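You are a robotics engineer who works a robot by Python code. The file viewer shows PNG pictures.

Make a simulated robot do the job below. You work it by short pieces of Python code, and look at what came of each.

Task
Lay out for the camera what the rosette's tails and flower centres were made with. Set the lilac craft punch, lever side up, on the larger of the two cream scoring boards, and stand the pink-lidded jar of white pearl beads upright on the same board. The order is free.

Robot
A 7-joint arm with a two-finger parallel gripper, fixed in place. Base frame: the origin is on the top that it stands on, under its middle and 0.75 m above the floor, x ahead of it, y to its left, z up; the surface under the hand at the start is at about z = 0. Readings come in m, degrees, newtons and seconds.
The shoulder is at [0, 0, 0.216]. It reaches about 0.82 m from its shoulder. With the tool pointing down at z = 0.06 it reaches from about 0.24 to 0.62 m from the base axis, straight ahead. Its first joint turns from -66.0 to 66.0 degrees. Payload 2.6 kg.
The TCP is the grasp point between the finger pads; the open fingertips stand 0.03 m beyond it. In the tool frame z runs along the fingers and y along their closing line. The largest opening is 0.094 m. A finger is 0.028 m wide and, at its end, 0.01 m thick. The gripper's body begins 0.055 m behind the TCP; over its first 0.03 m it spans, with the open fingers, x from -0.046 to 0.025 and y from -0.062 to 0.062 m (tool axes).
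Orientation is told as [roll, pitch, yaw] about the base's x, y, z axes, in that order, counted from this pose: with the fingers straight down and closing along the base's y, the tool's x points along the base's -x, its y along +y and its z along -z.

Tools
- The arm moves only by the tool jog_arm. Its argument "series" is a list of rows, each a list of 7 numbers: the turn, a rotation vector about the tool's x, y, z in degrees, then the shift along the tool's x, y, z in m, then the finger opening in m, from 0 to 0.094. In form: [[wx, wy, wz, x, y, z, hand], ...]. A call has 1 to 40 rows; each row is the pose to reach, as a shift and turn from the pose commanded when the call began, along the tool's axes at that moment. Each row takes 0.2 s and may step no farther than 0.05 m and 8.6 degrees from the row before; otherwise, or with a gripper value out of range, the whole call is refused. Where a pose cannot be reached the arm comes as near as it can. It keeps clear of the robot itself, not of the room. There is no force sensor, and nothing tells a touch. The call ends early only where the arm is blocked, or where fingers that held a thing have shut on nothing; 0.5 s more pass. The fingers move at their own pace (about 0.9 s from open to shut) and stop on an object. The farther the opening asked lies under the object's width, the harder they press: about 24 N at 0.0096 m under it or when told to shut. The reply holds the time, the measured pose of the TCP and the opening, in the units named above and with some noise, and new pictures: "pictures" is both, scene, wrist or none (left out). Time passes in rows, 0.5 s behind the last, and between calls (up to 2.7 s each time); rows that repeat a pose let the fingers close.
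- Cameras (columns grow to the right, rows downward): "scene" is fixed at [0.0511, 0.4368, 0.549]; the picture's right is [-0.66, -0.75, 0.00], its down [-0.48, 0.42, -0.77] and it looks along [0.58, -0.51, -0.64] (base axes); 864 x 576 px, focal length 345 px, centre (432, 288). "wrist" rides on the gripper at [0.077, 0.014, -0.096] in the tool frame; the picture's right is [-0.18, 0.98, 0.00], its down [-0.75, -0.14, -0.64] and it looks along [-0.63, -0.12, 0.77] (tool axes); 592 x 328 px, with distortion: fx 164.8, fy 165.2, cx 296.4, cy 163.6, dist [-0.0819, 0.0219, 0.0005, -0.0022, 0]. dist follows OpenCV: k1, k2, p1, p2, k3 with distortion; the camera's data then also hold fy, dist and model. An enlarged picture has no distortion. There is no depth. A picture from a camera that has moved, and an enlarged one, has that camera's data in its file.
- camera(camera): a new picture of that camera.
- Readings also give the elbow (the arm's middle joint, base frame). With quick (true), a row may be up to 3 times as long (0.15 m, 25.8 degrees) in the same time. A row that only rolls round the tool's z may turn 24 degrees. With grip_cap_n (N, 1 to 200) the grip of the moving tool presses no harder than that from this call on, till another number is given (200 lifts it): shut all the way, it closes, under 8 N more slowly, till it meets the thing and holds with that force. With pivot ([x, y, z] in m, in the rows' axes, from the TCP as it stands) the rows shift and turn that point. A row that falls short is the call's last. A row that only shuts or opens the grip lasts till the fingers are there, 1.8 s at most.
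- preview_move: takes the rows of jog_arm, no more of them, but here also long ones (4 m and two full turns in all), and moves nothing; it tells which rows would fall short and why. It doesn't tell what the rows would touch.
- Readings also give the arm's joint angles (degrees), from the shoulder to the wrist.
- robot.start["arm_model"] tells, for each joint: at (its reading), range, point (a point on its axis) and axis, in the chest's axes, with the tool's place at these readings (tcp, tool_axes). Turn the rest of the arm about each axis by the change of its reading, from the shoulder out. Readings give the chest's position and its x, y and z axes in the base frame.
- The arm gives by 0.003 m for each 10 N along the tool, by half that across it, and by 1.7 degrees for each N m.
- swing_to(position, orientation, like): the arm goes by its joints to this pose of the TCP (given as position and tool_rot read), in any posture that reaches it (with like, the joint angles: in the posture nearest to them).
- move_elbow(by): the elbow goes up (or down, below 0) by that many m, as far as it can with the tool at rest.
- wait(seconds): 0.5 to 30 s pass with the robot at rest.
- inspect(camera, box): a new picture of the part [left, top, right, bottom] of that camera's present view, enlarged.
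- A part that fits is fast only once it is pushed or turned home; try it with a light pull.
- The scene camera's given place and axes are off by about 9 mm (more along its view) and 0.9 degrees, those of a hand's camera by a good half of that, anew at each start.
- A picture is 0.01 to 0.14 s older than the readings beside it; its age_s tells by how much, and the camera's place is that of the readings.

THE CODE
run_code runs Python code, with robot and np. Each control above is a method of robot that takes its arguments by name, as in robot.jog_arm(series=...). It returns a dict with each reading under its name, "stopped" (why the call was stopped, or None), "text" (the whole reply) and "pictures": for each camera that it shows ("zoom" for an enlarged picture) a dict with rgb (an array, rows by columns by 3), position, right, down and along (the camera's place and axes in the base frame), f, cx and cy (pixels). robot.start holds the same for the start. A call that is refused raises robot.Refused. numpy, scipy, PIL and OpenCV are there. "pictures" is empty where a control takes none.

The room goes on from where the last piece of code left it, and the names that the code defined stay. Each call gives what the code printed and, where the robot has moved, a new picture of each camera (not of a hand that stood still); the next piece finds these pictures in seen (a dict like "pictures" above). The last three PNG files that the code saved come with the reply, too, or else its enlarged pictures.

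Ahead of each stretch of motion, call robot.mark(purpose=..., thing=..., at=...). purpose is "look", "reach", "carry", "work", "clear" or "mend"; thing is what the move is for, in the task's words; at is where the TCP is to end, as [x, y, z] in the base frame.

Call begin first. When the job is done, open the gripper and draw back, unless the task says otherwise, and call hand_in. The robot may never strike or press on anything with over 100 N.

Request:
begin()

```text
The code runs in /workdir/runs/start0.
t: 0.0
position: [0.4271, -0.0511, 0.2406]
tool_rot: [0.0, -0.1, 0.0]
opening: 0.0937
joint angles: [6.6, 18.7, -0.3, 87.7, -25.5, 87.6, -32.6]
elbow: [0.1275, -0.0151, 0.5006]
chest position: [0.0006, 0.0006, 0.2158]
chest axes: [[1.0, 0.0002, 0.0], [-0.0002, 1.0, 0.0], [0.0, 0.0, 1.0]]
at 0 s; pictures: scene, wrist
```

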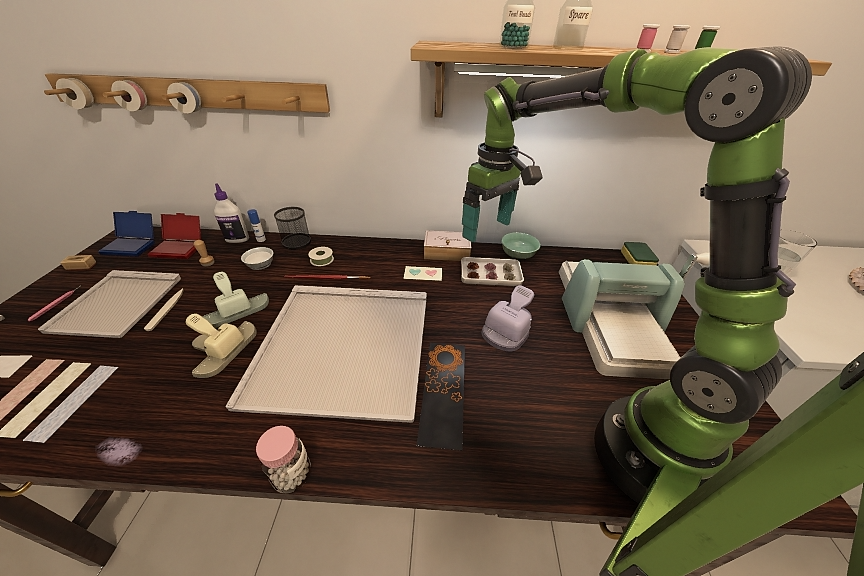

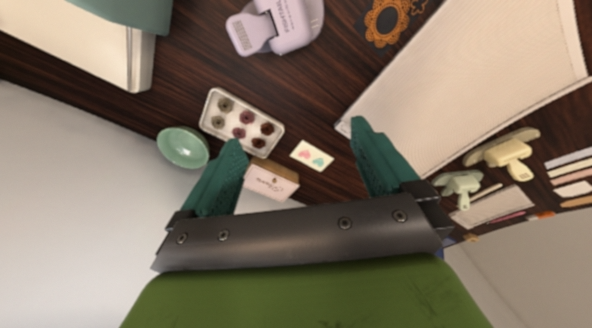

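```python
from PIL import Image
import json
s=robot.start
print(s.keys())
print(s['arm_model'])
for k,p in s['pictures'].items():
    print(k,{a:b for a,b in p.items() if a!='rgb'})
z1=robot.inspect(camera='scene',box=[450,270,570,366])['pictures']['zoom']
z2=robot.inspect(camera='scene',box=[220,410,350,506])['pictures']['zoom']
z3=robot.inspect(camera='wrist',box=[200,0,350,90])['pictures']['zoom']
for i,z in enumerate([z1,z2,z3]):
    print({a:b for a,b in z.items() if a!='rgb'}, z['rgb'].shape)
    Image.fromarray(z['rgb']).save(f'z{i}.png')
```

```text
dict_keys(['stopped', 'text', 't', 'position', 'tool_rot', 'opening', 'joint angles', 'elbow', 'chest position', 'chest axes', 'pictures', 'arm_model'])
{'at': [6.58, 18.66, -0.34, 87.67, -25.52, 87.62, -32.58], 'range': [[-64.0, 64.0], [-84.0, 118.0], [-147.0, 147.0], [2.0, 147.0], [-164.0, 164.0], [-164.0, 164.0], [-172.0, 172.0]], 'point': [[0.0, 0.0, -0.116], [0.0, 0.0, 0.0], [0.0296, -0.0034, 0.0881], [0.1247, -0.0145, 0.2848], [0.227, -0.0269, 0.2836], [0.4278, -0.0514, 0.2243], [0.4278, -0.0514, 0.1593]], 'axis': [[0.0, 0.0, -1.0], [0.1146, 0.9934, 0.0], [0.3179, -0.0367, 0.9474], [0.1202, 0.9927, -0.0019], [0.9526, -0.1159, -0.2813], [0.4661, 0.7297, -0.5002], [0.0, 0.0, -1.0]], 'slides': [False, False, False, False, False, False, False], 'tcp': [0.4278, -0.0514, 0.0243], 'tool_axes': [[-1.0, -0.0003, 0.0], [-0.0003, 1.0, 0.0], [0.0, 0.0, -1.0]]}
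scene {'position': array([0.0511, 0.4368, 0.549 ]), 'right': array([-0.6637, -0.748 ,  0.    ]), 'down': array([-0.4757,  0.4221, -0.7718]), 'along': array([ 0.5773, -0.5122, -0.6359]), 'f': 345.4, 'cx': 432.0, 'cy': 288.0, 'age_s': 0.031}
wrist {'position': array([ 0.3517, -0.0383,  0.3372]), 'right': array([ 0.1843,  0.9829, -0.0021]), 'down': array([ 0.7536, -0.14  ,  0.6422]), 'along': array([ 0.6309, -0.12  , -0.7665]), 'f': 164.8, 'cx': 296.4, 'cy': 163.6, 'fy': 165.2, 'dist': array([-0.0819,  0.0219,  0.0005, -0.0022,  0.    ]), 'model': 'radial', 'age_s': 0.016}
{'position': array([0.0511, 0.4368, 0.549 ]), 'right': array([-0.6637, -0.748 ,  0.    ]), 'down': array([-0.4757,  0.4221, -0.7718]), 'along': array([ 0.5773, -0.5122, -0.6359]), 'f': 2072.1, 'cx': -36.0, 'cy': 108.0, 'age_s': 0.031} (576, 864, 3)
{'position': array([0.0511, 0.4368, 0.549 ]), 'right': array([-0.6637, -0.748 ,  0.    ]), 'down': array([-0.4757,  0.4221, -0.7718]), 'along': array([ 0.5773, -0.5122, -0.6359]), 'f': 2072.1, 'cx': 1314.0, 'cy': -732.0, 'age_s': 0.031} (576, 864, 3)
{'position': array([ 0.3517, -0.0383,  0.3372]), 'right': array([ 0.1843,  0.9829, -0.0021]), 'down': array([ 0.7536, -0.14  ,  0.6422]), 'along': array([ 0.6309, -0.12  , -0.7665]), 'f': 533.6, 'cx': 369.1, 'cy': 570.2, 'age_s': 0.016} (328, 592, 3)
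at 0 s; pictures: z0.png, z1.png, z2.png
```

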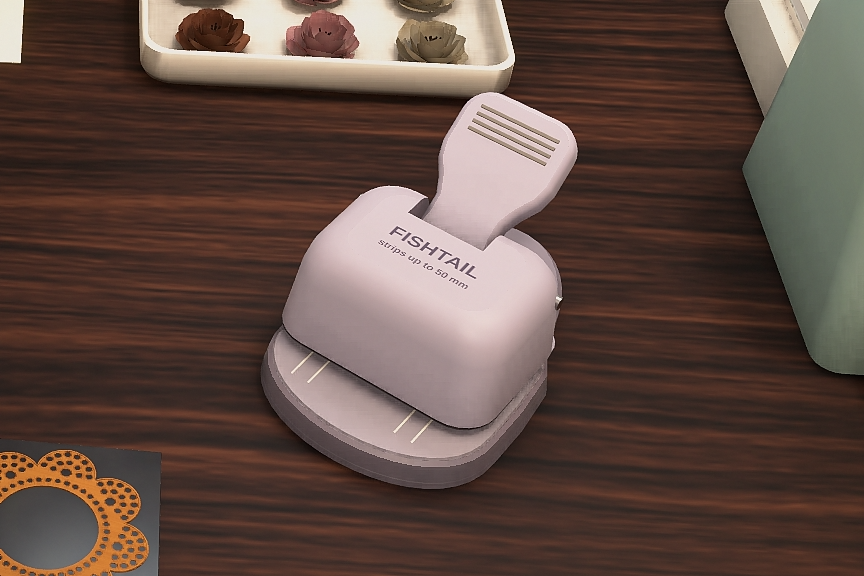

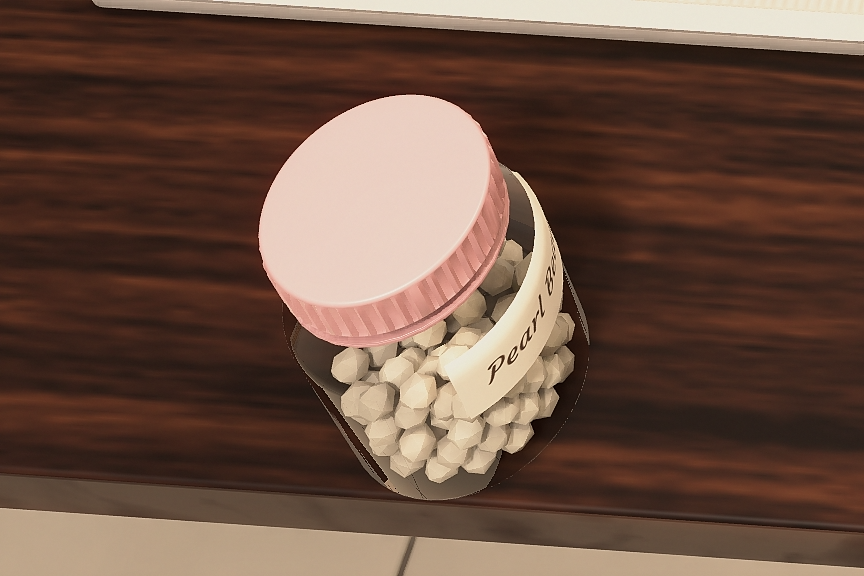

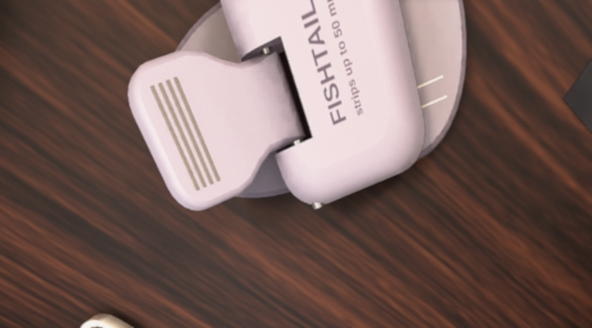

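```python
import cv2
from scipy.spatial.transform import Rotation as Rot
np.set_printoptions(precision=4,suppress=True)
def ray(p,u,v):
    if 'dist' in p and p.get('dist') is not None:
        K=np.array([[p['f'],0,p['cx']],[0,p.get('fy',p['f']),p['cy']],[0,0,1]])
        x,y=cv2.undistortPointsIter(np.array([[[u,v]]],float),K,np.array(p['dist'],float),None,None,(3,100,1e-9))[0,0]
    else:
        x=(u-p['cx'])/p['f'];y=(v-p['cy'])/p['f']
    d=p['right']*x+p['down']*y+p['along']
    return np.array(p['position']),d/np.linalg.norm(d)
def onz(p,u,v,z=0):
    o,d=ray(p,u,v);return o+d*(z-o[2])/d[2]
def proj(p,P):
    P=np.atleast_2d(P)-p['position']
    c=np.stack([P@p['right'],P@p['down'],P@p['along']],1)
    if 'dist' in p:
        K=np.array([[p['f'],0,p['cx']],[0,p.get('fy',p['f']),p['cy']],[0,0,1]])
        return cv2.projectPoints(c,np.zeros(3),np.zeros(3),K,np.array(p['dist'],float))[0][:,0]
    return np.stack([c[:,0]/c[:,2]*p['f']+p['cx'],c[:,1]/c[:,2]*p['f']+p['cy']],1)
def tri(*obs):
    A=np.zeros((3,3));b=np.zeros(3);rs=[]
    for p,u,v in obs:
        o,d=ray(p,u,v);M=np.eye(3)-np.outer(d,d);A+=M;b+=M@o;rs.append((o,M))
    X=np.linalg.solve(A,b)
    return X,[round(float(np.linalg.norm(M@(X-o))),4) for o,M in rs]
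S=s['pictures']['scene'];W=s['pictures']['wrist']
print('board',[onz(S,*q,0.005) for q in [(226,408),(295,286),(427,293),(414,419)]])
print('small board',[onz(S,*q,0.005) for q in [(39,330),(110,271),(181,275),(122,336)]])
print('F',tri((z1,392,231),(z3,340,124)))
print('L',tri((z1,477,277),(z3,308,-2)))
print('slot corner',tri((z1,409,212),(z3,311,137)))
print('slot corner2',tri((z1,484,249),(z3,281,37)))
print('rib',tri((z1,482,105),(z3,198,190)),tri((z1,559,142),(z3,152,86)))
print('rib',tri((z1,468,127),(z3,219,180)),tri((z1,545,165),(z3,176,78)))
print('line',tri((z1,292,373),(z3,447,97)),tri((z1,308,382),(z3,443,76)))
print('board corner',tri((S,427,293),(W,335,127)))
print('board corner',tri((S,295,286),(W,590,78)))
print('jar bottom', onz(z2,480,400,0))
for h in [.05,.06,.07,.08,.09,.1]:
    print(h,onz(z2,375,200,h),np.linalg.norm(onz(z2,259,235,h)-onz(z2,490,165,h)))
zs=[robot.inspect(camera='scene',box=b)['pictures']['zoom'] for b in ([200,250,480,440],[430,130,580,260])]
zs.append(robot.inspect(camera='wrist',box=[140,0,592,250])['pictures']['zoom'])
for i,z in enumerate(zs):
    Image.fromarray(z['rgb']).save(f'z{i}.png')
```

```text
board [array([0.5372, 0.4853, 0.005 ]), array([0.7776, 0.249 , 0.005 ]), array([0.5387, 0.0204, 0.005 ]), array([0.3039, 0.2534, 0.005 ])]
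small board [array([1.0013, 0.7277, 0.005 ]), array([1.1606, 0.5863, 0.005 ]), array([1.017 , 0.4507, 0.005 ]), array([0.8613, 0.5962, 0.005 ])]
F (array([ 0.3547, -0.0477,  0.0382]), [0.0063, 0.0063])
L (array([ 0.3175, -0.0505,  0.0412]), [0.0076, 0.0076])
slot corner (array([ 0.357 , -0.0608,  0.0381]), [0.0067, 0.0067])
slot corner2 (array([ 0.3253, -0.0639,  0.0408]), [0.0071, 0.0071])
rib (array([ 0.3653, -0.1105,  0.0573]), [0.0071, 0.0071]) (array([ 0.3318, -0.1133,  0.0602]), [0.0082, 0.0082])
rib (array([ 0.3639, -0.1017,  0.0522]), [0.0072, 0.0072]) (array([ 0.3307, -0.105 ,  0.0542]), [0.0081, 0.0081])
line (array([ 0.354 ,  0.0022, -0.001 ]), [0.0059, 0.0059]) (array([ 0.3467,  0.0013, -0.0004]), [0.0063, 0.0063])
board corner (array([ 0.5417,  0.0159, -0.0011]), [0.0019, 0.0019])
board corner (array([0.4884, 0.3032, 0.1637]), [0.0481, 0.0481])
jar bottom [0.3546 0.4469 0.    ]
0.05 [0.3882 0.4452 0.05  ] 0.05342257434320113
0.06 [0.3814 0.4451 0.06  ] 0.05235198167099265
0.07 [0.3747 0.4449 0.07  ] 0.051281388998784226
0.08 [0.3679 0.4447 0.08  ] 0.05021079632657578
0.09 [0.3612 0.4446 0.09  ] 0.04914020365436729
0.1 [0.3544 0.4444 0.1   ] 0.04806961098215886
at 0 s; pictures: z0.png, z1.png, z2.png
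```

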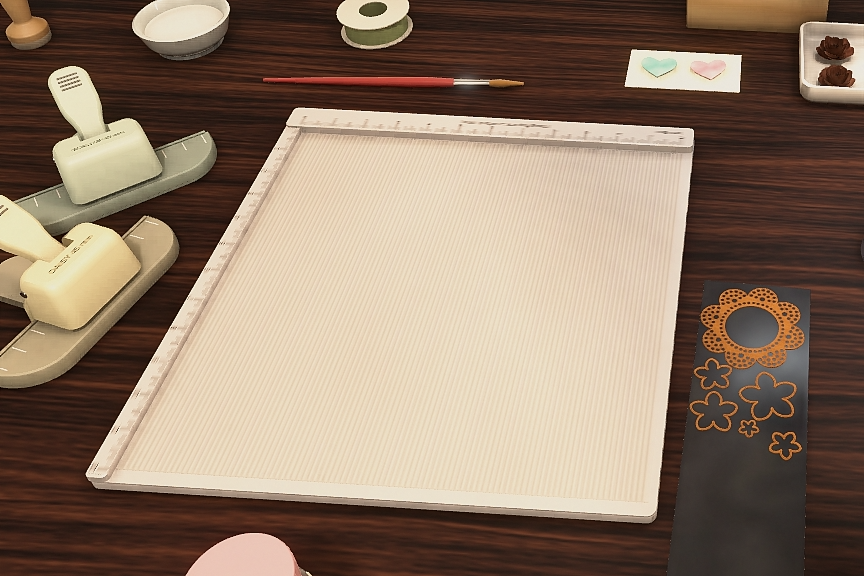

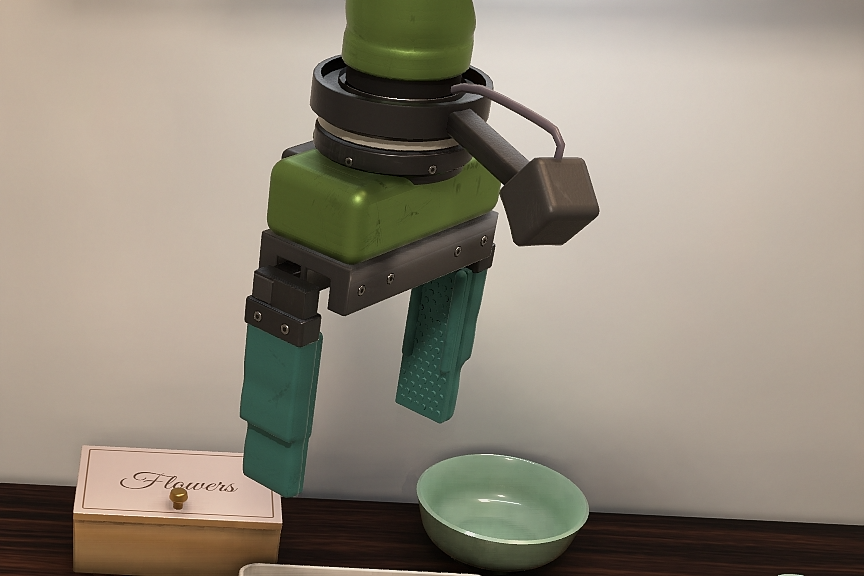

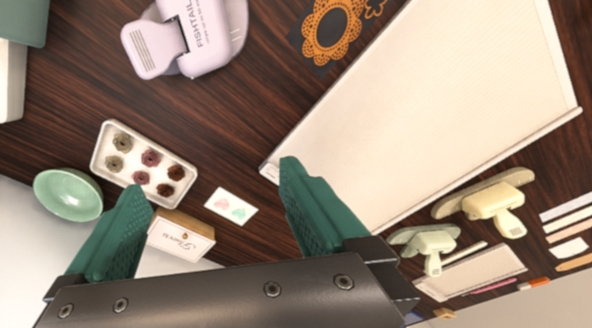

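```python
zb,zf,zw=zs
P=np.array([0.4275,-0.0513,0.2404])
for sy in (1,-1):
    print(proj(zf,[P+[dx,sy*dy,-0.03] for dx in(-.014,.014) for dy in (.047,.057)]))
    print('w',proj(zw,[P+[dx,sy*dy,-0.03] for dx in(-.014,.014) for dy in (.047,.057)]))
def zoom(cam,box,name=None,scale=1):
    z=robot.inspect(camera=cam,box=box)['pictures']['zoom']
    if name:
        im=Image.fromarray(z['rgb'])
        im.save(name)
    return z
za=zoom('wrist',[215,100,395,200],'z0.png')
zc=zoom('scene',[395,235,539,331],'z1.png')
zd=zoom('wrist',[330,0,450,66],'z2.png')
```

```text
[[318.9545 471.3195]
 [302.8878 479.5123]
 [271.1962 446.2926]
 [255.1523 454.0915]]
w [[280.5199 155.0984]
 [296.2724 152.3907]
 [279.3538 190.5983]
 [293.2238 188.4993]]
[[458.4656 400.179 ]
 [472.1838 393.1837]
 [410.7693 378.4467]
 [424.5188 371.7631]]
w [[145.3352 178.3353]
 [132.1952 180.594 ]
 [159.0791 208.7999]
 [147.2682 210.5873]]
at 0 s; pictures: z0.png, z1.png, z2.png
```

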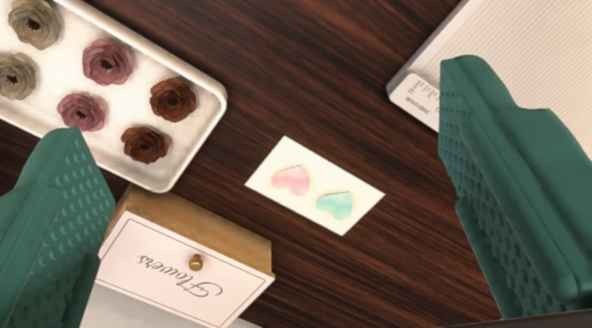

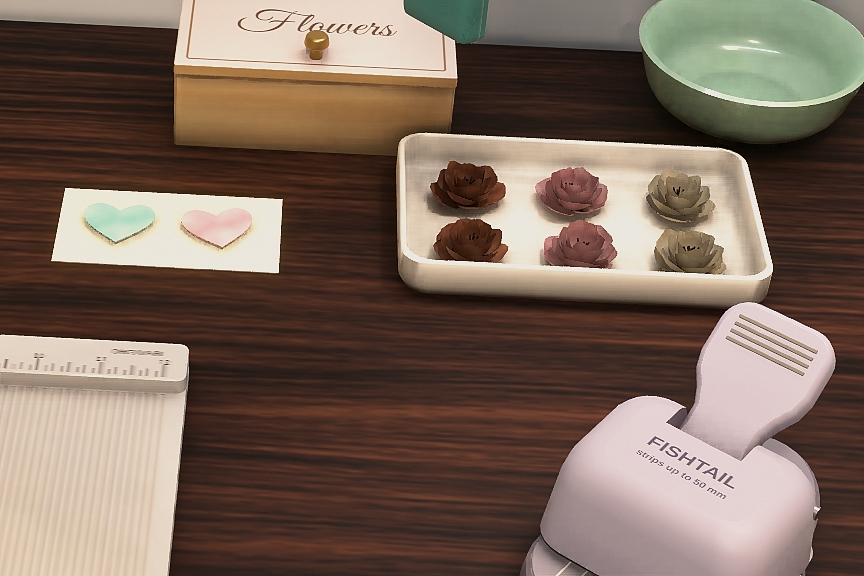

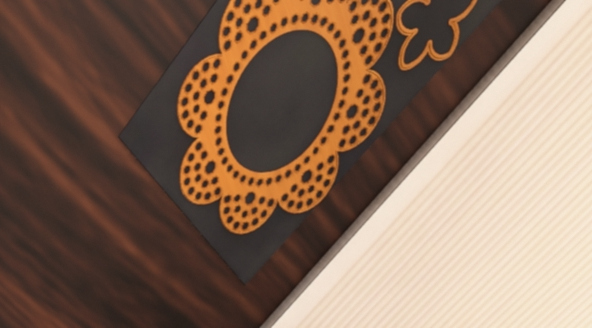

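```python
from scipy.optimize import least_squares
R0=np.diag([-1.,1,-1])
def toolR(rpy): return Rot.from_euler('xyz',rpy,degrees=True).as_matrix()@R0
def isscene(p): return np.linalg.norm(p['position']-S['position'])<1e-3
def corr(p,x):
    q=dict(p); d=x[:6] if isscene(p) else x[6:12]
    C=np.stack([p['right'],p['down'],p['along']],1)
    q['position']=p['position']+C@d[:3]
    C2=C@Rot.from_rotvec(d[3:6]).as_matrix()
    q['right'],q['down'],q['along']=C2.T
    return q
pts={
'c1':([(zc,66,188),(za,342,236)],0.0005),
'c2':([(zc,282,199),(za,245,184)],0.0005),
'c3':([(zc,279,273),(za,283,135)],0.0005),
'c4':([(zc,52,261),(za,385,195)],0.0005),
'knob':([(zc,317,41),(za,196,263)],None),
'm1':([(zb,706,281),(zd,245,284)],0.001),
'm2':([(z1,161,452),(zd,119,136)],0.001),
'mc':([(zb,752,327),(zd,283,101)],0.0015),
'F':([(z1,389,235),(z3,346,121)],None),
's1':([(z1,409,212),(z3,311,137)],None),
's2':([(z1,484,249),(z3,281,37)],None),
'r1':([(z1,482,105),(z3,198,190)],None),
'r2':([(z1,559,142),(z3,152,86)],None),
'r3':([(z1,468,127),(z3,219,180)],None),
'r4':([(z1,545,165),(z3,176,78)],None),
'l1':([(z1,292,373),(z3,447,97)],None),
'l2':([(z1,308,382),(z3,443,76)],None),
'bc':([(zb,87,474),(zw,581,110)],None),
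}
known=[(zf,441,423,P+[-.013,-.047,-.03]),(zf,395,402,P+[.013,-.047,-.03]),(zf,283,497,P+[-.012,.057,-.03]),(zf,243,475,P+[.012,.057,-.03])]
def solve():
    names=list(pts)
    X0=np.concatenate([np.zeros(12)]+[tri(*pts[n][0])[0] for n in names])
    def res(x):
        r=list(x[:3]/[.006,.006,.01])+list(x[3:6]/np.radians(.6))+list(x[6:9]/[.003,.003,.005])+list(x[9:12]/np.radians(.35))
        for i,n in enumerate(names):
            X=x[12+3*i:15+3*i]
            for p,u,v in pts[n][0]:
                sg=0.0012 if isscene(p) else 0.003
                r+=list((proj(corr(p,x),X)[0]-[u,v])/p['f']/sg)
            if pts[n][1] is not None: r.append((X[2]-pts[n][1])/.001)
        for p,u,v,X in known:
            r+=list((proj(corr(p,x),X)[0]-[u,v])/p['f']/.003)
        return np.array(r)
    o=least_squares(res,X0,x_scale=0.01)
    print('cost',o.cost,o.x[:3],np.degrees(o.x[3:6]),o.x[6:9],np.degrees(o.x[9:12]))
    for i,n in enumerate(names): print(n,o.x[12+3*i:15+3*i],tri(*[(corr(p,o.x),u,v) for p,u,v in pts[n][0]])[1])
    print(o.fun[-2*len(known):])
    return o.x[:12]
cal=solve()
C=lambda p:corr(p,cal)
print('board',[onz(C(zb),*q,0.006) for q in [(89,480),(292,111),(694,135),(657,516)]])
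```

```text
cost 7.14483497324871 [ 0.0008  0.0015 -0.0064] [ 0.6461  0.5925 -0.9816] [ 0.0003 -0.0006  0.0049] [0.0574 0.2396 0.3352]
c1 [ 0.6698 -0.0289  0.0006] [0.0002, 0.0002]
c2 [ 0.5994 -0.0995  0.0005] [0.0004, 0.0004]
c3 [ 0.5601 -0.0617  0.0003] [0.0003, 0.0003]
c4 [0.6306 0.0097 0.0006] [0.0005, 0.0005]
knob [ 0.6243 -0.1414  0.0565] [0.0003, 0.0003]
m1 [0.4164 0.1044 0.0008] [0.0008, 0.0008]
m2 [0.3626 0.0539 0.0009] [0.0001, 0.0001]
mc [0.3638 0.1089 0.0018] [0.0002, 0.0002]
F [ 0.352  -0.0462  0.0527] [0.0002, 0.0002]
s1 [ 0.3543 -0.061   0.0535] [0.0002, 0.0002]
s2 [ 0.3242 -0.0647  0.0544] [0.0002, 0.0002]
r1 [ 0.3618 -0.1073  0.075 ] [0.0001, 0.0001]
r2 [ 0.33   -0.1115  0.0751] [0.0003, 0.0003]
r3 [ 0.3605 -0.0992  0.0695] [0.0003, 0.0003]
r4 [ 0.3291 -0.1037  0.0691] [0.0003, 0.0003]
l1 [ 0.3519 -0.0009  0.0124] [0.0003, 0.0003]
l2 [ 0.3448 -0.0019  0.0126] [0.0, 0.0]
bc [0.5236 0.4759 0.0141] [0.0006, 0.0006]
[-0.3446  0.0241  0.2636  0.0921 -0.0165  0.0448 -0.0032  0.0006]
board [array([0.5267, 0.4769, 0.006 ]), array([0.7739, 0.2446, 0.006 ]), array([0.537 , 0.0109, 0.006 ]), array([0.2972, 0.2447, 0.006 ])]
at 0 s; pictures: none, as the robot has not moved
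```

```python
O=np.array([0.3393,-0.0629,0]);a=np.radians(7.6);U=np.array([np.cos(a),np.sin(a),0]);V=np.array([-np.sin(a),np.cos(a),0])
loc=lambda X:np.array([(X-O)@U,(X-O)@V,X[2]])
for n in ['F','s1','s2','r1','r2','l1','l2']: print(n,loc(tri(*[(C(p),u,v) for p,u,v in pts[n][0]])[0]))
for q,h in [((283,325),.015),((330,362),.015),((400,401),.015),((470,429),.015),((500,415),.015),((540,365),.015),((340,437),.012),((262,375),.006),((350,472),0),((547,400),0)]: print(q,loc(onz(C(z1),*q,h)))
for h in (.03,.035,.04,.045):
    print('pin',h,loc(onz(C(z1),560,302,h)),loc(onz(C(z3),317,206,h)))
for q,h in [((360,190),.045),((410,75),.045),((283,175),.05),((465,50),.012),((250,197),.012),((180,45),.012),((150,155),.08),((130,80),.08),((195,210),.078)]: print(q,loc(onz(C(z3),*q,h)))
def draw(p,polys,name,sc=1):
    im=cv2.resize(p['rgb'],None,fx=sc,fy=sc,interpolation=cv2.INTER_CUBIC).copy()
    for Pn in polys:
        q=(proj(C(p),np.array(Pn))*sc*16).astype(np.int32)
        cv2.polylines(im,[q],True,(0,255,0),1,cv2.LINE_AA,4)
    Image.fromarray(im).save(name)
rect=lambda u0,u1,v0,v1,z:[O+U*u+V*v+[0,0,z] for u,v in[(u0,v0),(u1,v0),(u1,v1),(u0,v1)]]
mod=[rect(-.04,.04,-.017,.04,.015),rect(-.038,.038,-.017,.036,.054)]
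draw(z1,mod,'z0.png');draw(z3,mod,'z1.png',1.5)
circ=lambda c,r,z:[[c[0]+r*np.cos(t),c[1]+r*np.sin(t),z] for t in np.linspace(0,2*np.pi,60)]
lid=[(259,235),(270,190),(305,140),(355,106),(410,95),(460,110),(488,160),(478,215),(440,262),(390,294),(335,305),(285,288)]
def fitc(p,pp,h):
    X=np.array([onz(C(p),*q,h) for q in pp])[:,:2]
    o=least_squares(lambda c:np.linalg.norm(X-c[:2],axis=1)-c[2],[*X.mean(0),.02]);return o.x,o.fun.std()
for h in [.06,.07,.08,.09]: print(h,fitc(z2,lid,h))
print(fitc(z2,[(390,488),(420,499),(460,497),(500,482),(545,447),(575,405),(589,360)],0.003))
```

```text
F [0.0147 0.0149 0.0528]
s1 [ 0.0153 -0.0001  0.0535]
s2 [-0.0152  0.0002  0.0544]
r1 [ 0.0165 -0.0469  0.075 ]
r2 [-0.0155 -0.0469  0.0751]
l1 [0.0206 0.0598 0.0124]
l2 [0.0135 0.0597 0.0126]
(283, 325) [0.0353 0.0439 0.015 ]
(330, 362) [0.0121 0.0482 0.015 ]
(400, 401) [-0.017   0.0477  0.015 ]
(470, 429) [-0.0423  0.0427  0.015 ]
(500, 415) [-0.0468  0.0298  0.015 ]
(540, 365) [-0.0453 -0.0016  0.015 ]
(340, 437) [-0.0092  0.0738  0.012 ]
(262, 375) [0.0308 0.0622 0.006 ]
(350, 472) [-0.0161  0.075   0.    ]
(547, 400) [-0.0509 -0.0025  0.    ]
pin 0.03 [-0.0401 -0.0199  0.03  ] [ 0.0391 -0.009   0.03  ]
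pin 0.035 [-0.0419 -0.0146  0.035 ] [ 0.0388 -0.0085  0.035 ]
pin 0.04 [-0.0437 -0.0092  0.04  ] [ 0.0384 -0.008   0.04  ]
pin 0.045 [-0.0454 -0.0039  0.045 ] [ 0.0381 -0.0075  0.045 ]
(360, 190) [0.0386 0.0127 0.045 ]
(410, 75) [0.0096 0.0436 0.045 ]
(283, 175) [ 0.023  -0.0166  0.05  ]
(465, 50) [0.0085 0.0708 0.012 ]
(250, 197) [ 0.0265 -0.0409  0.012 ]
(180, 45) [-0.0315 -0.0453  0.012 ]
(150, 155) [ 0.0013 -0.0572  0.08  ]
(130, 80) [-0.0188 -0.0522  0.08  ]
(195, 210) [ 0.0218 -0.0506  0.078 ]
0.06 (array([0.376 , 0.4379, 0.026 ]), np.float64(0.00019516810412405013))
0.07 (array([0.3693, 0.4379, 0.0254]), np.float64(0.00019120050375530728))
0.08 (array([0.3626, 0.438 , 0.0249]), np.float64(0.0001872329033865716))
0.09 (array([0.3558, 0.438 , 0.0244]), np.float64(0.00018326530301782725))
(array([0.353 , 0.438 , 0.0286]), np.float64(6.812995075572827e-05))
at 0 s; pictures: z0.png, z1.png
```

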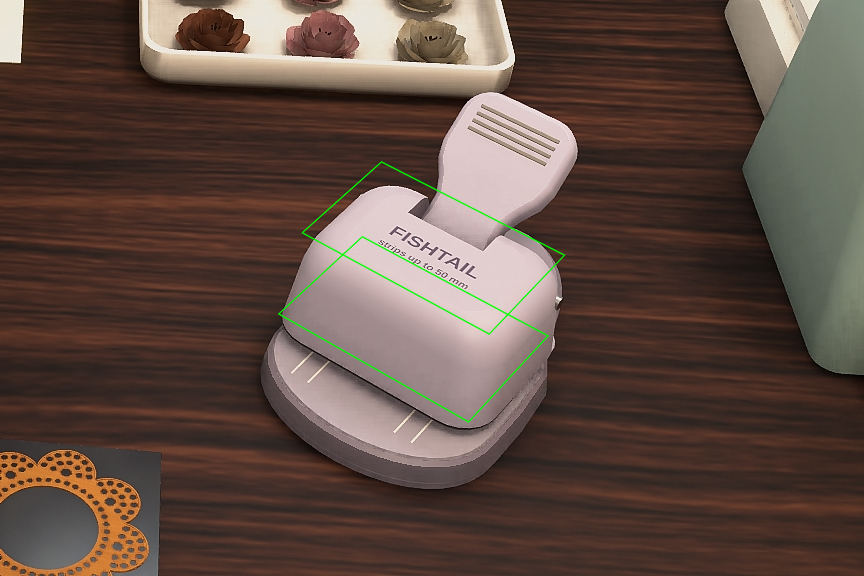

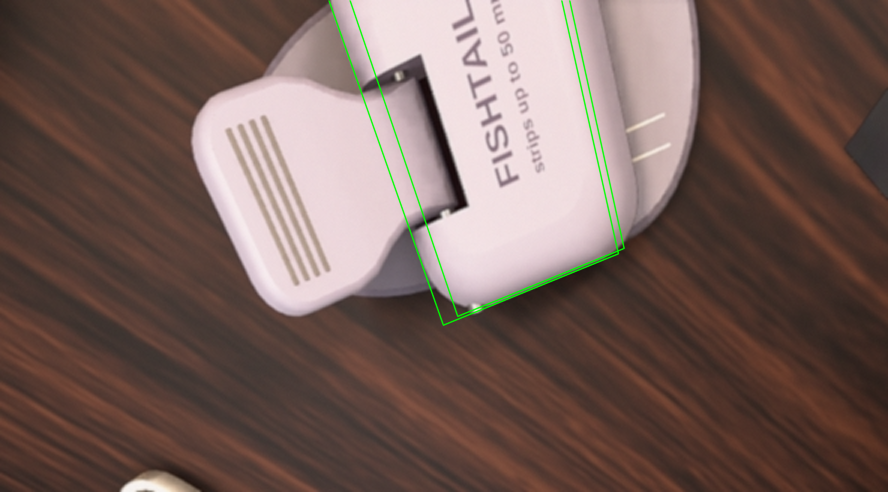

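```python
cmd={'p':np.array([0.4275,-0.0513,0.2404]),'R':toolR([0,0,0]),'yaw':0.,'h':0.094}
def mkrows(ps,yaws,hs):
    rows=[]
    for p,y,h in zip(ps,yaws,hs):
        R=toolR([0,0,y])
        rows.append([*map(float,np.degrees(Rot.from_matrix(cmd['R'].T@R).as_rotvec())),*map(float,cmd['R'].T@(p-cmd['p'])),float(h)])
    return rows
def plan(ctrl,yaw,h,n):
    # Bezier path, eased
    from math import comb
    cp=np.array([cmd['p']]+[np.array(c,float) for c in ctrl]);k=len(cp)-1
    t=np.arange(1,n+1)/n;e=t*t*(3-2*t)
    ps=[sum(comb(k,i)*x**i*(1-x)**(k-i)*cp[i] for i in range(k+1)) for x in e]
    return ps,cmd['yaw']+(yaw-cmd['yaw'])*e,[h]*n
def run(ps,ys,hs,**kw):
    r=robot.jog_arm(series=mkrows(ps,ys,hs),**kw)
    cmd.update(p=np.array(ps[-1]),R=toolR([0,0,ys[-1]]),yaw=float(ys[-1]),h=hs[-1])
    print(r['text']);print('stopped',r['stopped'],'aim',cmd['p'],cmd['yaw'])
    return r
G=O+V*0.014-U*0.001
tgt=[G[0],G[1],0.125]
pl=plan([[G[0],G[1],0.21],tgt],-82.4,0.094,10)
pv=robot.preview_move(series=mkrows(*pl));print(pv['text'])
```

```text
every row is in reach
at 0 s; pictures: scene, wrist
```

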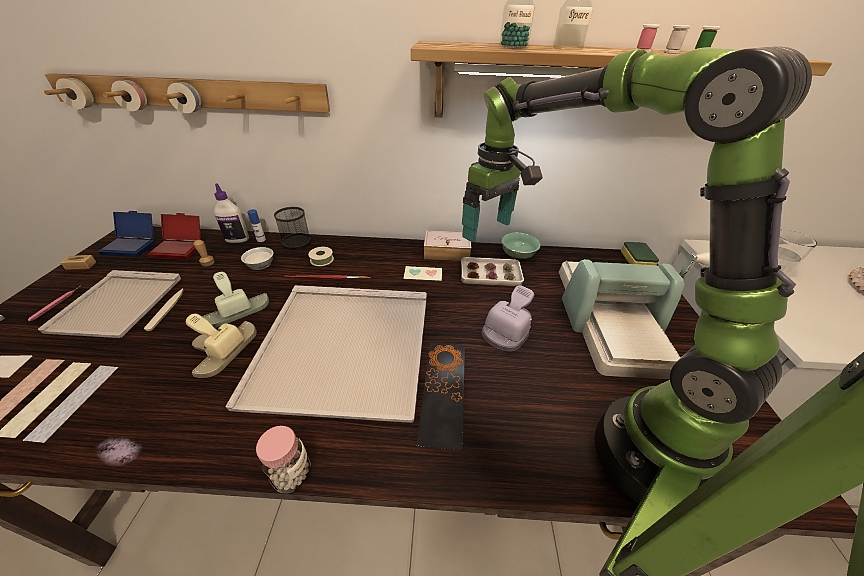

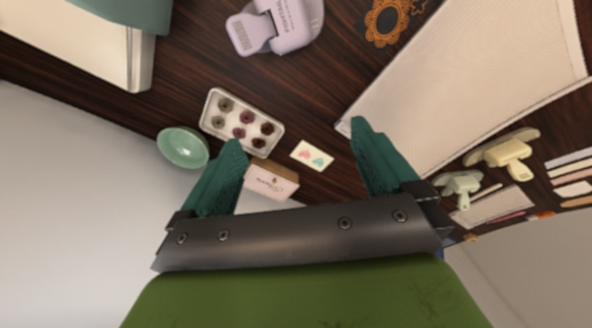

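```python
tgt=[G[0],G[1],0.11]
pl=plan([[G[0],G[1],0.21],tgt],-82.4,0.094,15)
robot.mark(purpose='reach',thing='lilac craft punch',at=[float(G[0]),float(G[1]),0.047])
r=run(*pl)
w1=zoom('wrist',[190,20,410,160],'z0.png')
s1=zoom('scene',[430,250,590,360],'z1.png')
Image.fromarray(w1['rgb']).resize((1184,656),Image.BICUBIC).save('z0.png')
```

```text
t: 3.4
position: [0.3372, -0.0497, 0.1099]
tool_rot: [-0.1, -0.1, -82.2]
opening: 0.0937
joint angles: [-0.5, 14.3, -9.7, 121.0, -10.6, 52.4, 57.2]
elbow: [0.1056, -0.0025, 0.5121]
joints allow a turn about the tool's z of: [230.0, -260.0]
chest position: [0.0006, 0.0006, 0.2158]
chest axes: [[1.0, 0.0, 0.0], [0.0, 1.0, 0.0], [0.0, 0.0, 1.0]]
stopped None aim [ 0.3365 -0.0492  0.11  ] -82.4
at 3 s; pictures: scene, wrist, z1.png, z0.png
```

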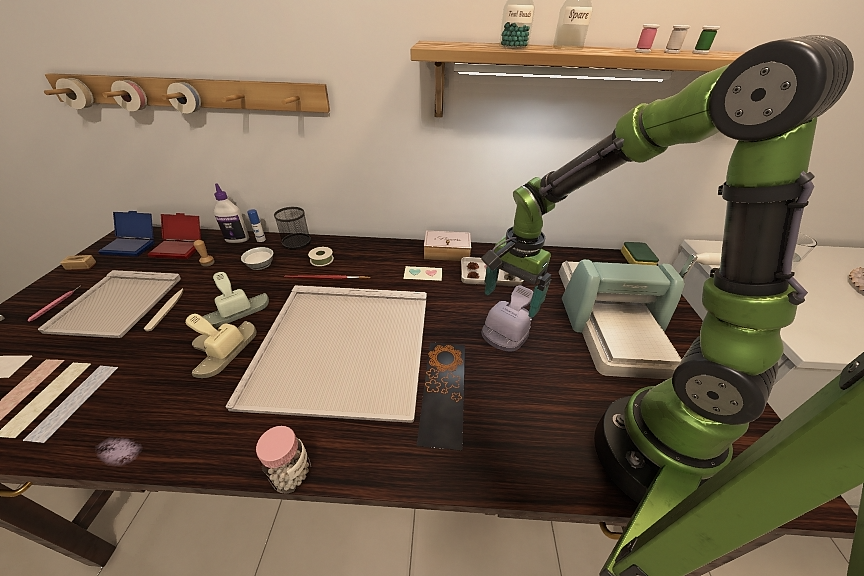

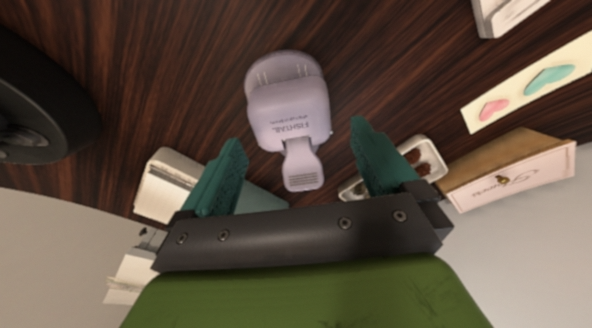

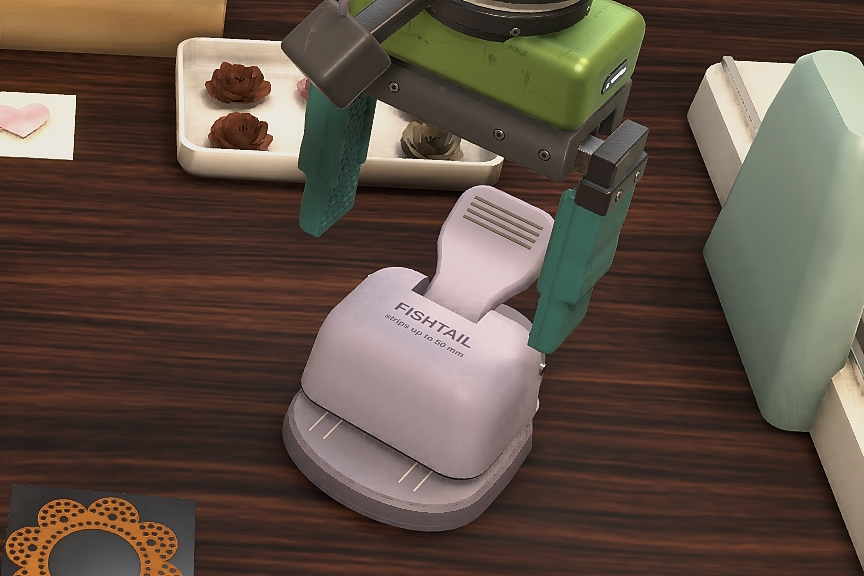

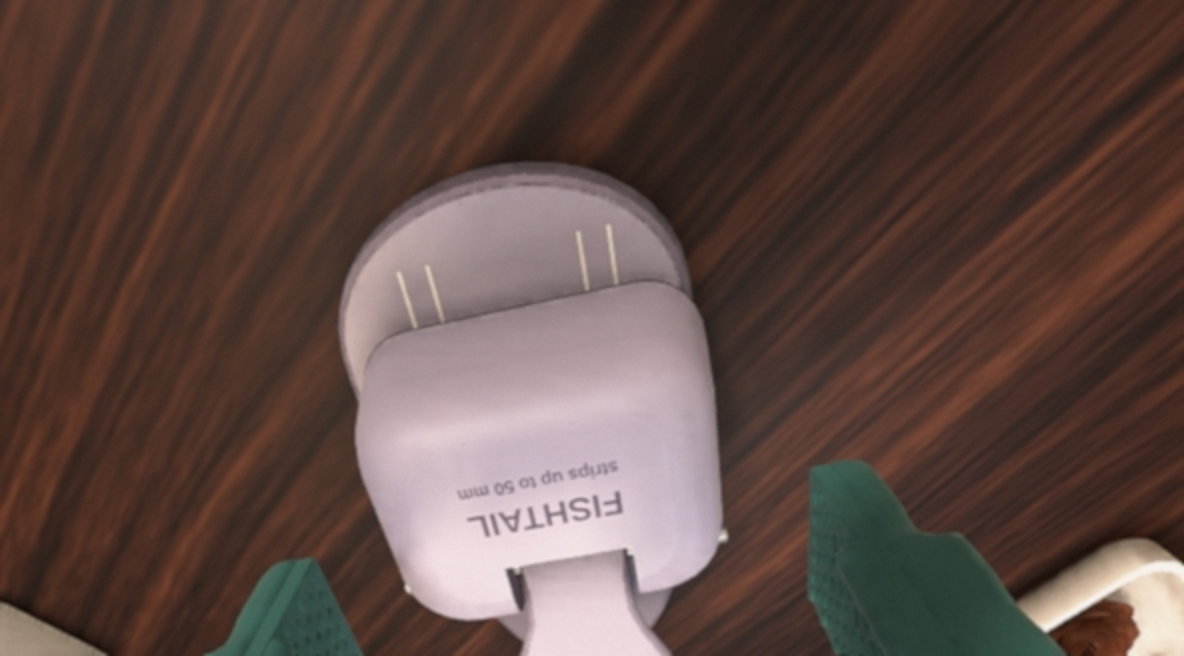

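```python
h=lambda u,v:(w1,u/2-.25,v/2-.25)
pts['l1'][0].append(h(609,225));pts['l2'][0].append(h(578,231))
pts['l3']=([(z1,394,433),h(428,265)],None);pts['l4']=([(z1,412,443),h(398,272)],None)
pts['s1'][0].append(h(633,547));pts['s2'][0].append(h(506,568));pts['F'][0].append(h(621,491))
pts['pin1']=([(z3,317,207),h(726,536)],None);pts['pin2']=([(z1,561,302),h(406,590)],None)
cal=solve()
for n in ['F','s1','s2','r1','r2','l1','l2','l3','l4','pin1','pin2']: print(n,loc(tri(*[(C(p),u,v) for p,u,v in pts[n][0]])[0]))
for q,hh in [((700,320),.016),((362,385),.016),((714,400),.035),((356,430),.035),((722,510),.035),((385,545),.035),((339,330),.005),((691,290),.005),((810,467),.08),((313,559),.08),((808,590),.08)]: print(q,loc(onz(C(w1),*h(*q)[1:],hh)),loc(onz(w1,*h(*q)[1:],hh)))
print(loc(np.array(r['position'])))
```

```text
cost 8.682332071341511 [-0.0001  0.0012 -0.0089] [ 0.5325  0.7036 -1.2196] [ 0.0009 -0.0022  0.0036] [0.0758 0.2366 0.2522]
c1 [ 0.6674 -0.0277  0.0006] [0.0002, 0.0002]
c2 [ 0.5972 -0.0985  0.0005] [0.0004, 0.0004]
c3 [ 0.5579 -0.0608  0.0003] [0.0004, 0.0004]
c4 [0.6283 0.0108 0.0005] [0.0005, 0.0005]
knob [ 0.6224 -0.1403  0.0564] [0.0004, 0.0004]
m1 [0.414  0.1051 0.0009] [0.0007, 0.0007]
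m2 [0.3604 0.0544 0.0011] [0.0001, 0.0001]
mc [0.3615 0.1094 0.0019] [0.0001, 0.0001]
F [ 0.3498 -0.0456  0.0541] [0.0002, 0.0003, 0.0003]
s1 [ 0.3524 -0.0601  0.0543] [0.0002, 0.0003, 0.0002]
s2 [ 0.3222 -0.0638  0.0552] [0.0004, 0.0002, 0.0003]
r1 [ 0.3597 -0.1061  0.0764] [0.0001, 0.0001]
r2 [ 0.3281 -0.1104  0.0766] [0.0002, 0.0002]
r3 [ 0.3584 -0.0981  0.0708] [0.0003, 0.0003]
r4 [ 0.3271 -0.1027  0.0704] [0.0002, 0.0002]
l1 [ 0.3497 -0.0005  0.0131] [0.0003, 0.0003, 0.0001]
l2 [ 0.3426 -0.0013  0.0133] [0.0001, 0.0001, 0.0]
bc [0.521  0.4772 0.0132] [0.0006, 0.0006]
l3 [ 0.3072 -0.0065  0.0127] [0.0001, 0.0001]
l4 [ 0.2999 -0.0075  0.013 ] [0.0, 0.0]
pin1 [ 0.3766 -0.0647  0.043 ] [0.0001, 0.0001]
pin2 [ 0.2936 -0.0757  0.0438] [0.0004, 0.0004]
[-0.555   0.0371  0.1059  0.0688 -0.1463 -0.1194 -0.0854 -0.1931]
F [0.0127 0.0158 0.0539]
s1 [0.0133 0.001  0.0545]
s2 [-0.0172  0.0013  0.0554]
r1 [ 0.0145 -0.0455  0.0764]
r2 [-0.0173 -0.0456  0.0765]
l1 [0.0185 0.0606 0.0131]
l2 [0.0114 0.0606 0.0134]
l3 [-0.0244  0.0602  0.0127]
l4 [-0.0317  0.0601  0.013 ]
pin1 [ 0.0367 -0.0068  0.0429]
pin2 [-0.0469 -0.0065  0.0437]
(700, 320) [0.0371 0.0375 0.016 ] [0.0357 0.0371 0.016 ]
(362, 385) [-0.0485  0.0379  0.016 ] [-0.0519  0.0373  0.016 ]
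(714, 400) [0.0368 0.0249 0.035 ] [0.0356 0.024  0.035 ]
(356, 430) [-0.0473  0.0334  0.035 ] [-0.0508  0.0325  0.035 ]
(722, 510) [ 0.0373 -0.0037  0.035 ] [ 0.0361 -0.0052  0.035 ]
(385, 545) [-0.0513  0.0025  0.035 ] [-0.0549  0.0008  0.035 ]
(339, 330) [-0.0529  0.0491  0.005 ] [-0.0565  0.0489  0.005 ]
(691, 290) [0.0368 0.0419 0.005 ] [0.0353 0.0416 0.005 ]
(810, 467) [0.047  0.0266 0.08  ] [0.0466 0.0254 0.08  ]
(313, 559) [-0.0488  0.0252  0.08  ] [-0.0527  0.0235  0.08  ]
(808, 590) [ 0.0474 -0.0003  0.08  ] [ 0.047  -0.0025  0.08  ]
[-0.0003  0.0134  0.1099]
at 3 s; pictures: none, as the robot has not moved
```

```python
G=O+V*0.015-U*0.0058
robot.mark(purpose='reach',thing='lilac craft punch',at=[float(G[0]),float(G[1]),0.047])
ps,ys,hs=plan([[G[0],G[1],0.10],[G[0],G[1],0.085],[G[0],G[1],0.047]],-82.4,0.094,7)
r=run(ps+[ps[-1]],list(ys)+[ys[-1]],hs+[0.066])
w2=zoom('wrist',[170,20,430,220],'z0.png')
s2=zoom('scene',[430,260,590,370],'z1.png')
```

```text
t: 5.7
position: [0.3326, -0.0479, 0.0471]
tool_rot: [-0.1, 0.0, -82.1]
opening: 0.0865
joint angles: [0.7, 22.7, -8.6, 124.6, -4.0, 38.4, 58.7]
elbow: [0.1424, -0.0067, 0.4877]
joints allow a turn about the tool's z of: [230.0, -270.0]
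chest position: [0.0006, 0.0006, 0.2158]
chest axes: [[1.0, 0.0, 0.0], [0.0, 1.0, 0.0], [0.0, 0.0, 1.0]]
stopped None aim [ 0.3316 -0.0488  0.047 ] -82.4
at 6 s; pictures: scene, wrist, z0.png, z1.png
```

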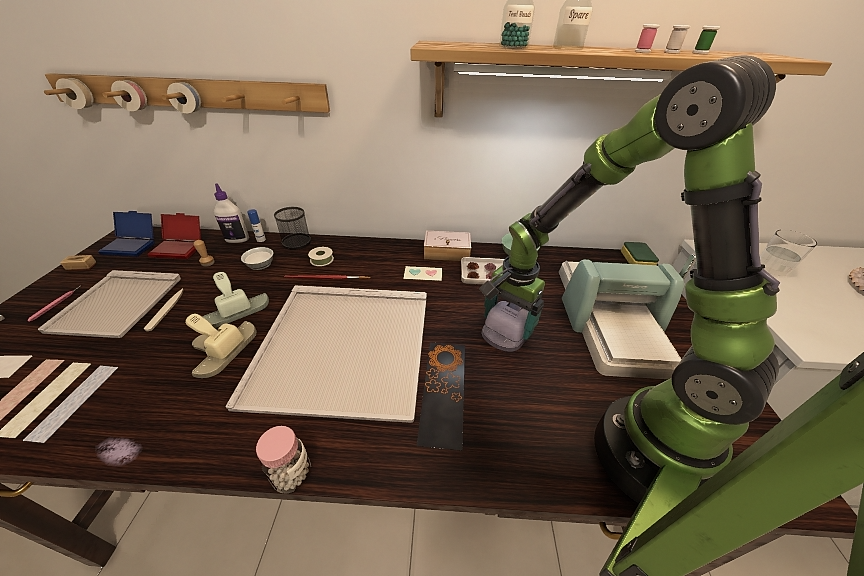

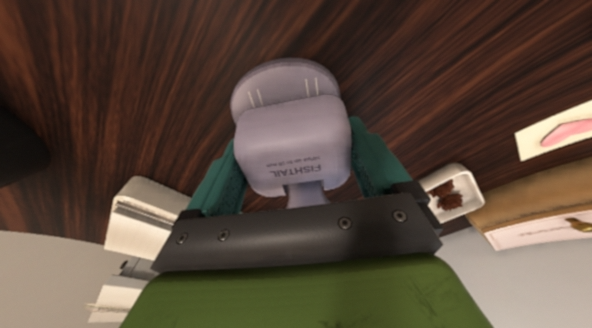

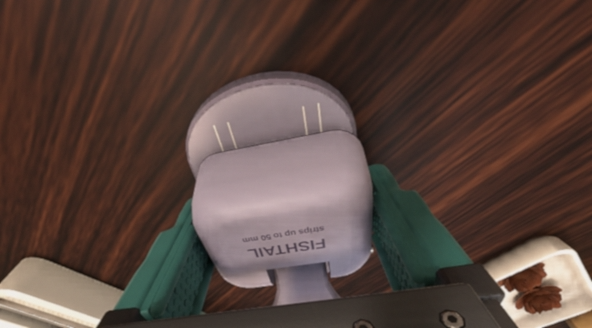

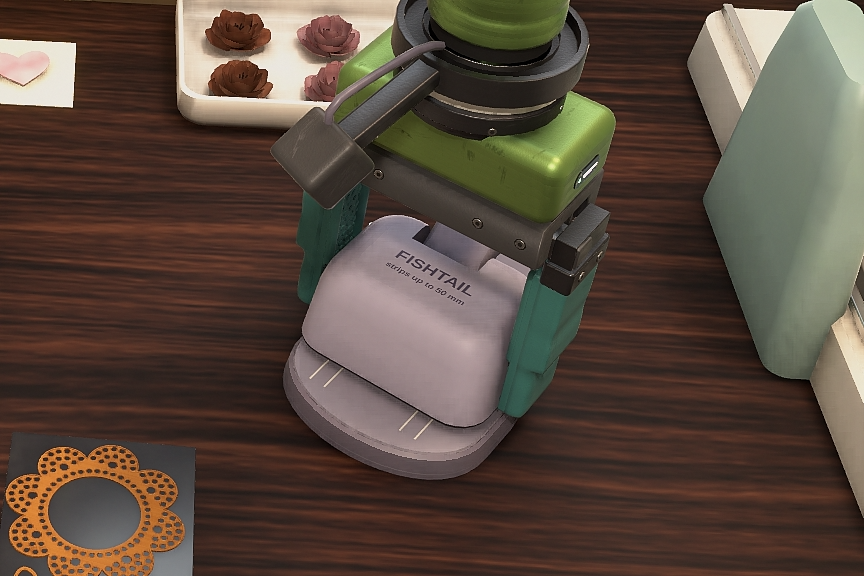

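```python
c=robot.camera(camera='wrist');print(c['text'],c.keys())
b1=zoom('scene',[340,360,484,456],'z0.png')
b2=zoom('scene',[190,350,334,446],'z1.png')
w3=zoom('wrist',[170,20,430,220],'z2.png')
```

```text
taken dict_keys(['stopped', 'text', 'taken', 'pictures'])
at 6 s; pictures: z0.png, z1.png, z2.png
```

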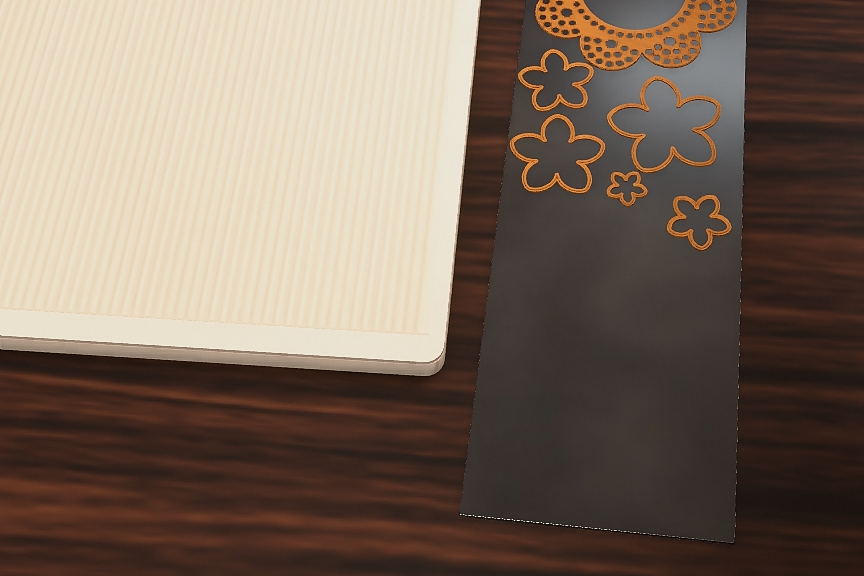

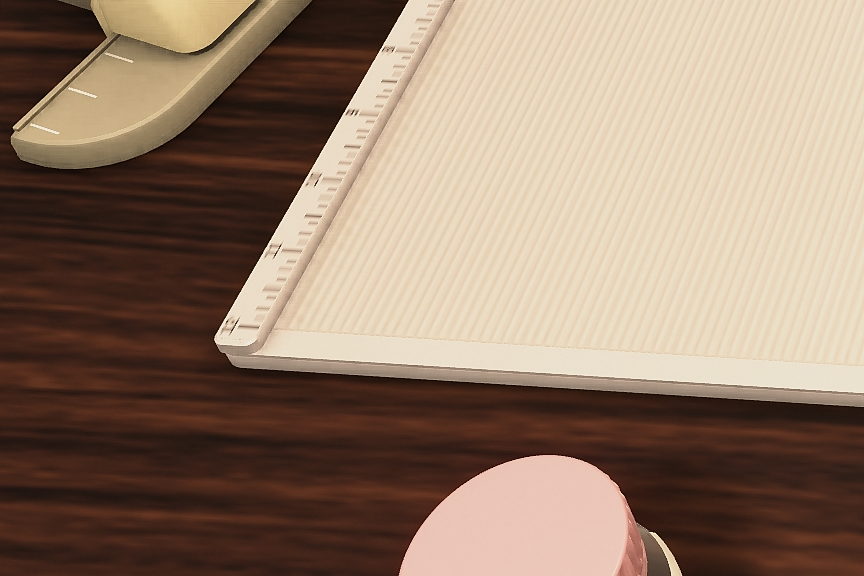

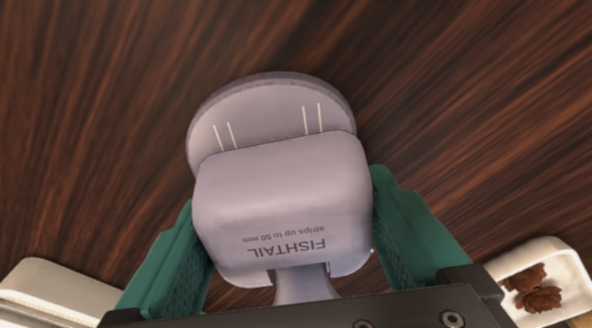

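```python
for p,bot,top in[(b1,(400,374),360),(b2,(600,389),377)]:
    B=onz(C(p),*bot,0);print(B,[(hh,proj(C(p),B+[0,0,hh])[0]) for hh in(.006,.008,.01)])
D=np.array([0.487,0.182])
robot.mark(purpose='carry',thing='lilac craft punch',at=[float(D[0]),float(D[1]),0.055])
pl=plan([[G[0],G[1],0.15],[D[0],D[1],0.15],[D[0],D[1],0.07]],-48,0.066,13)
r=run(*pl)
w3=zoom('wrist',[170,20,430,220],'z0.png')
s3=zoom('scene',[290,270,470,390],'z1.png')
```

```text
[0.303  0.2555 0.    ] [(0.006, array([399.399 , 362.8391])), (0.008, array([399.2438, 359.063 ])), (0.01, array([399.088 , 355.2707]))]
[0.4454 0.4004 0.    ] [(0.006, array([594.8828, 377.6482])), (0.008, array([593.2386, 373.812 ])), (0.01, array([591.5874, 369.9595]))]
t: 8.6
position: [0.4877, 0.183, 0.0695]
tool_rot: [-0.1, -0.2, -48.1]
opening: 0.0864
joint angles: [-19.4, 46.3, 1.9, 75.7, -20.4, 68.1, 51.1]
elbow: [0.231, 0.0818, 0.4094]
joints allow a turn about the tool's z of: [210.0, -240.0]
chest position: [0.0006, 0.0006, 0.2158]
chest axes: [[1.0, 0.0, 0.0], [0.0, 1.0, 0.0], [0.0, 0.0, 1.0]]
stopped None aim [0.487 0.182 0.07 ] -48.0
at 9 s; pictures: scene, wrist, z0.png, z1.png
```

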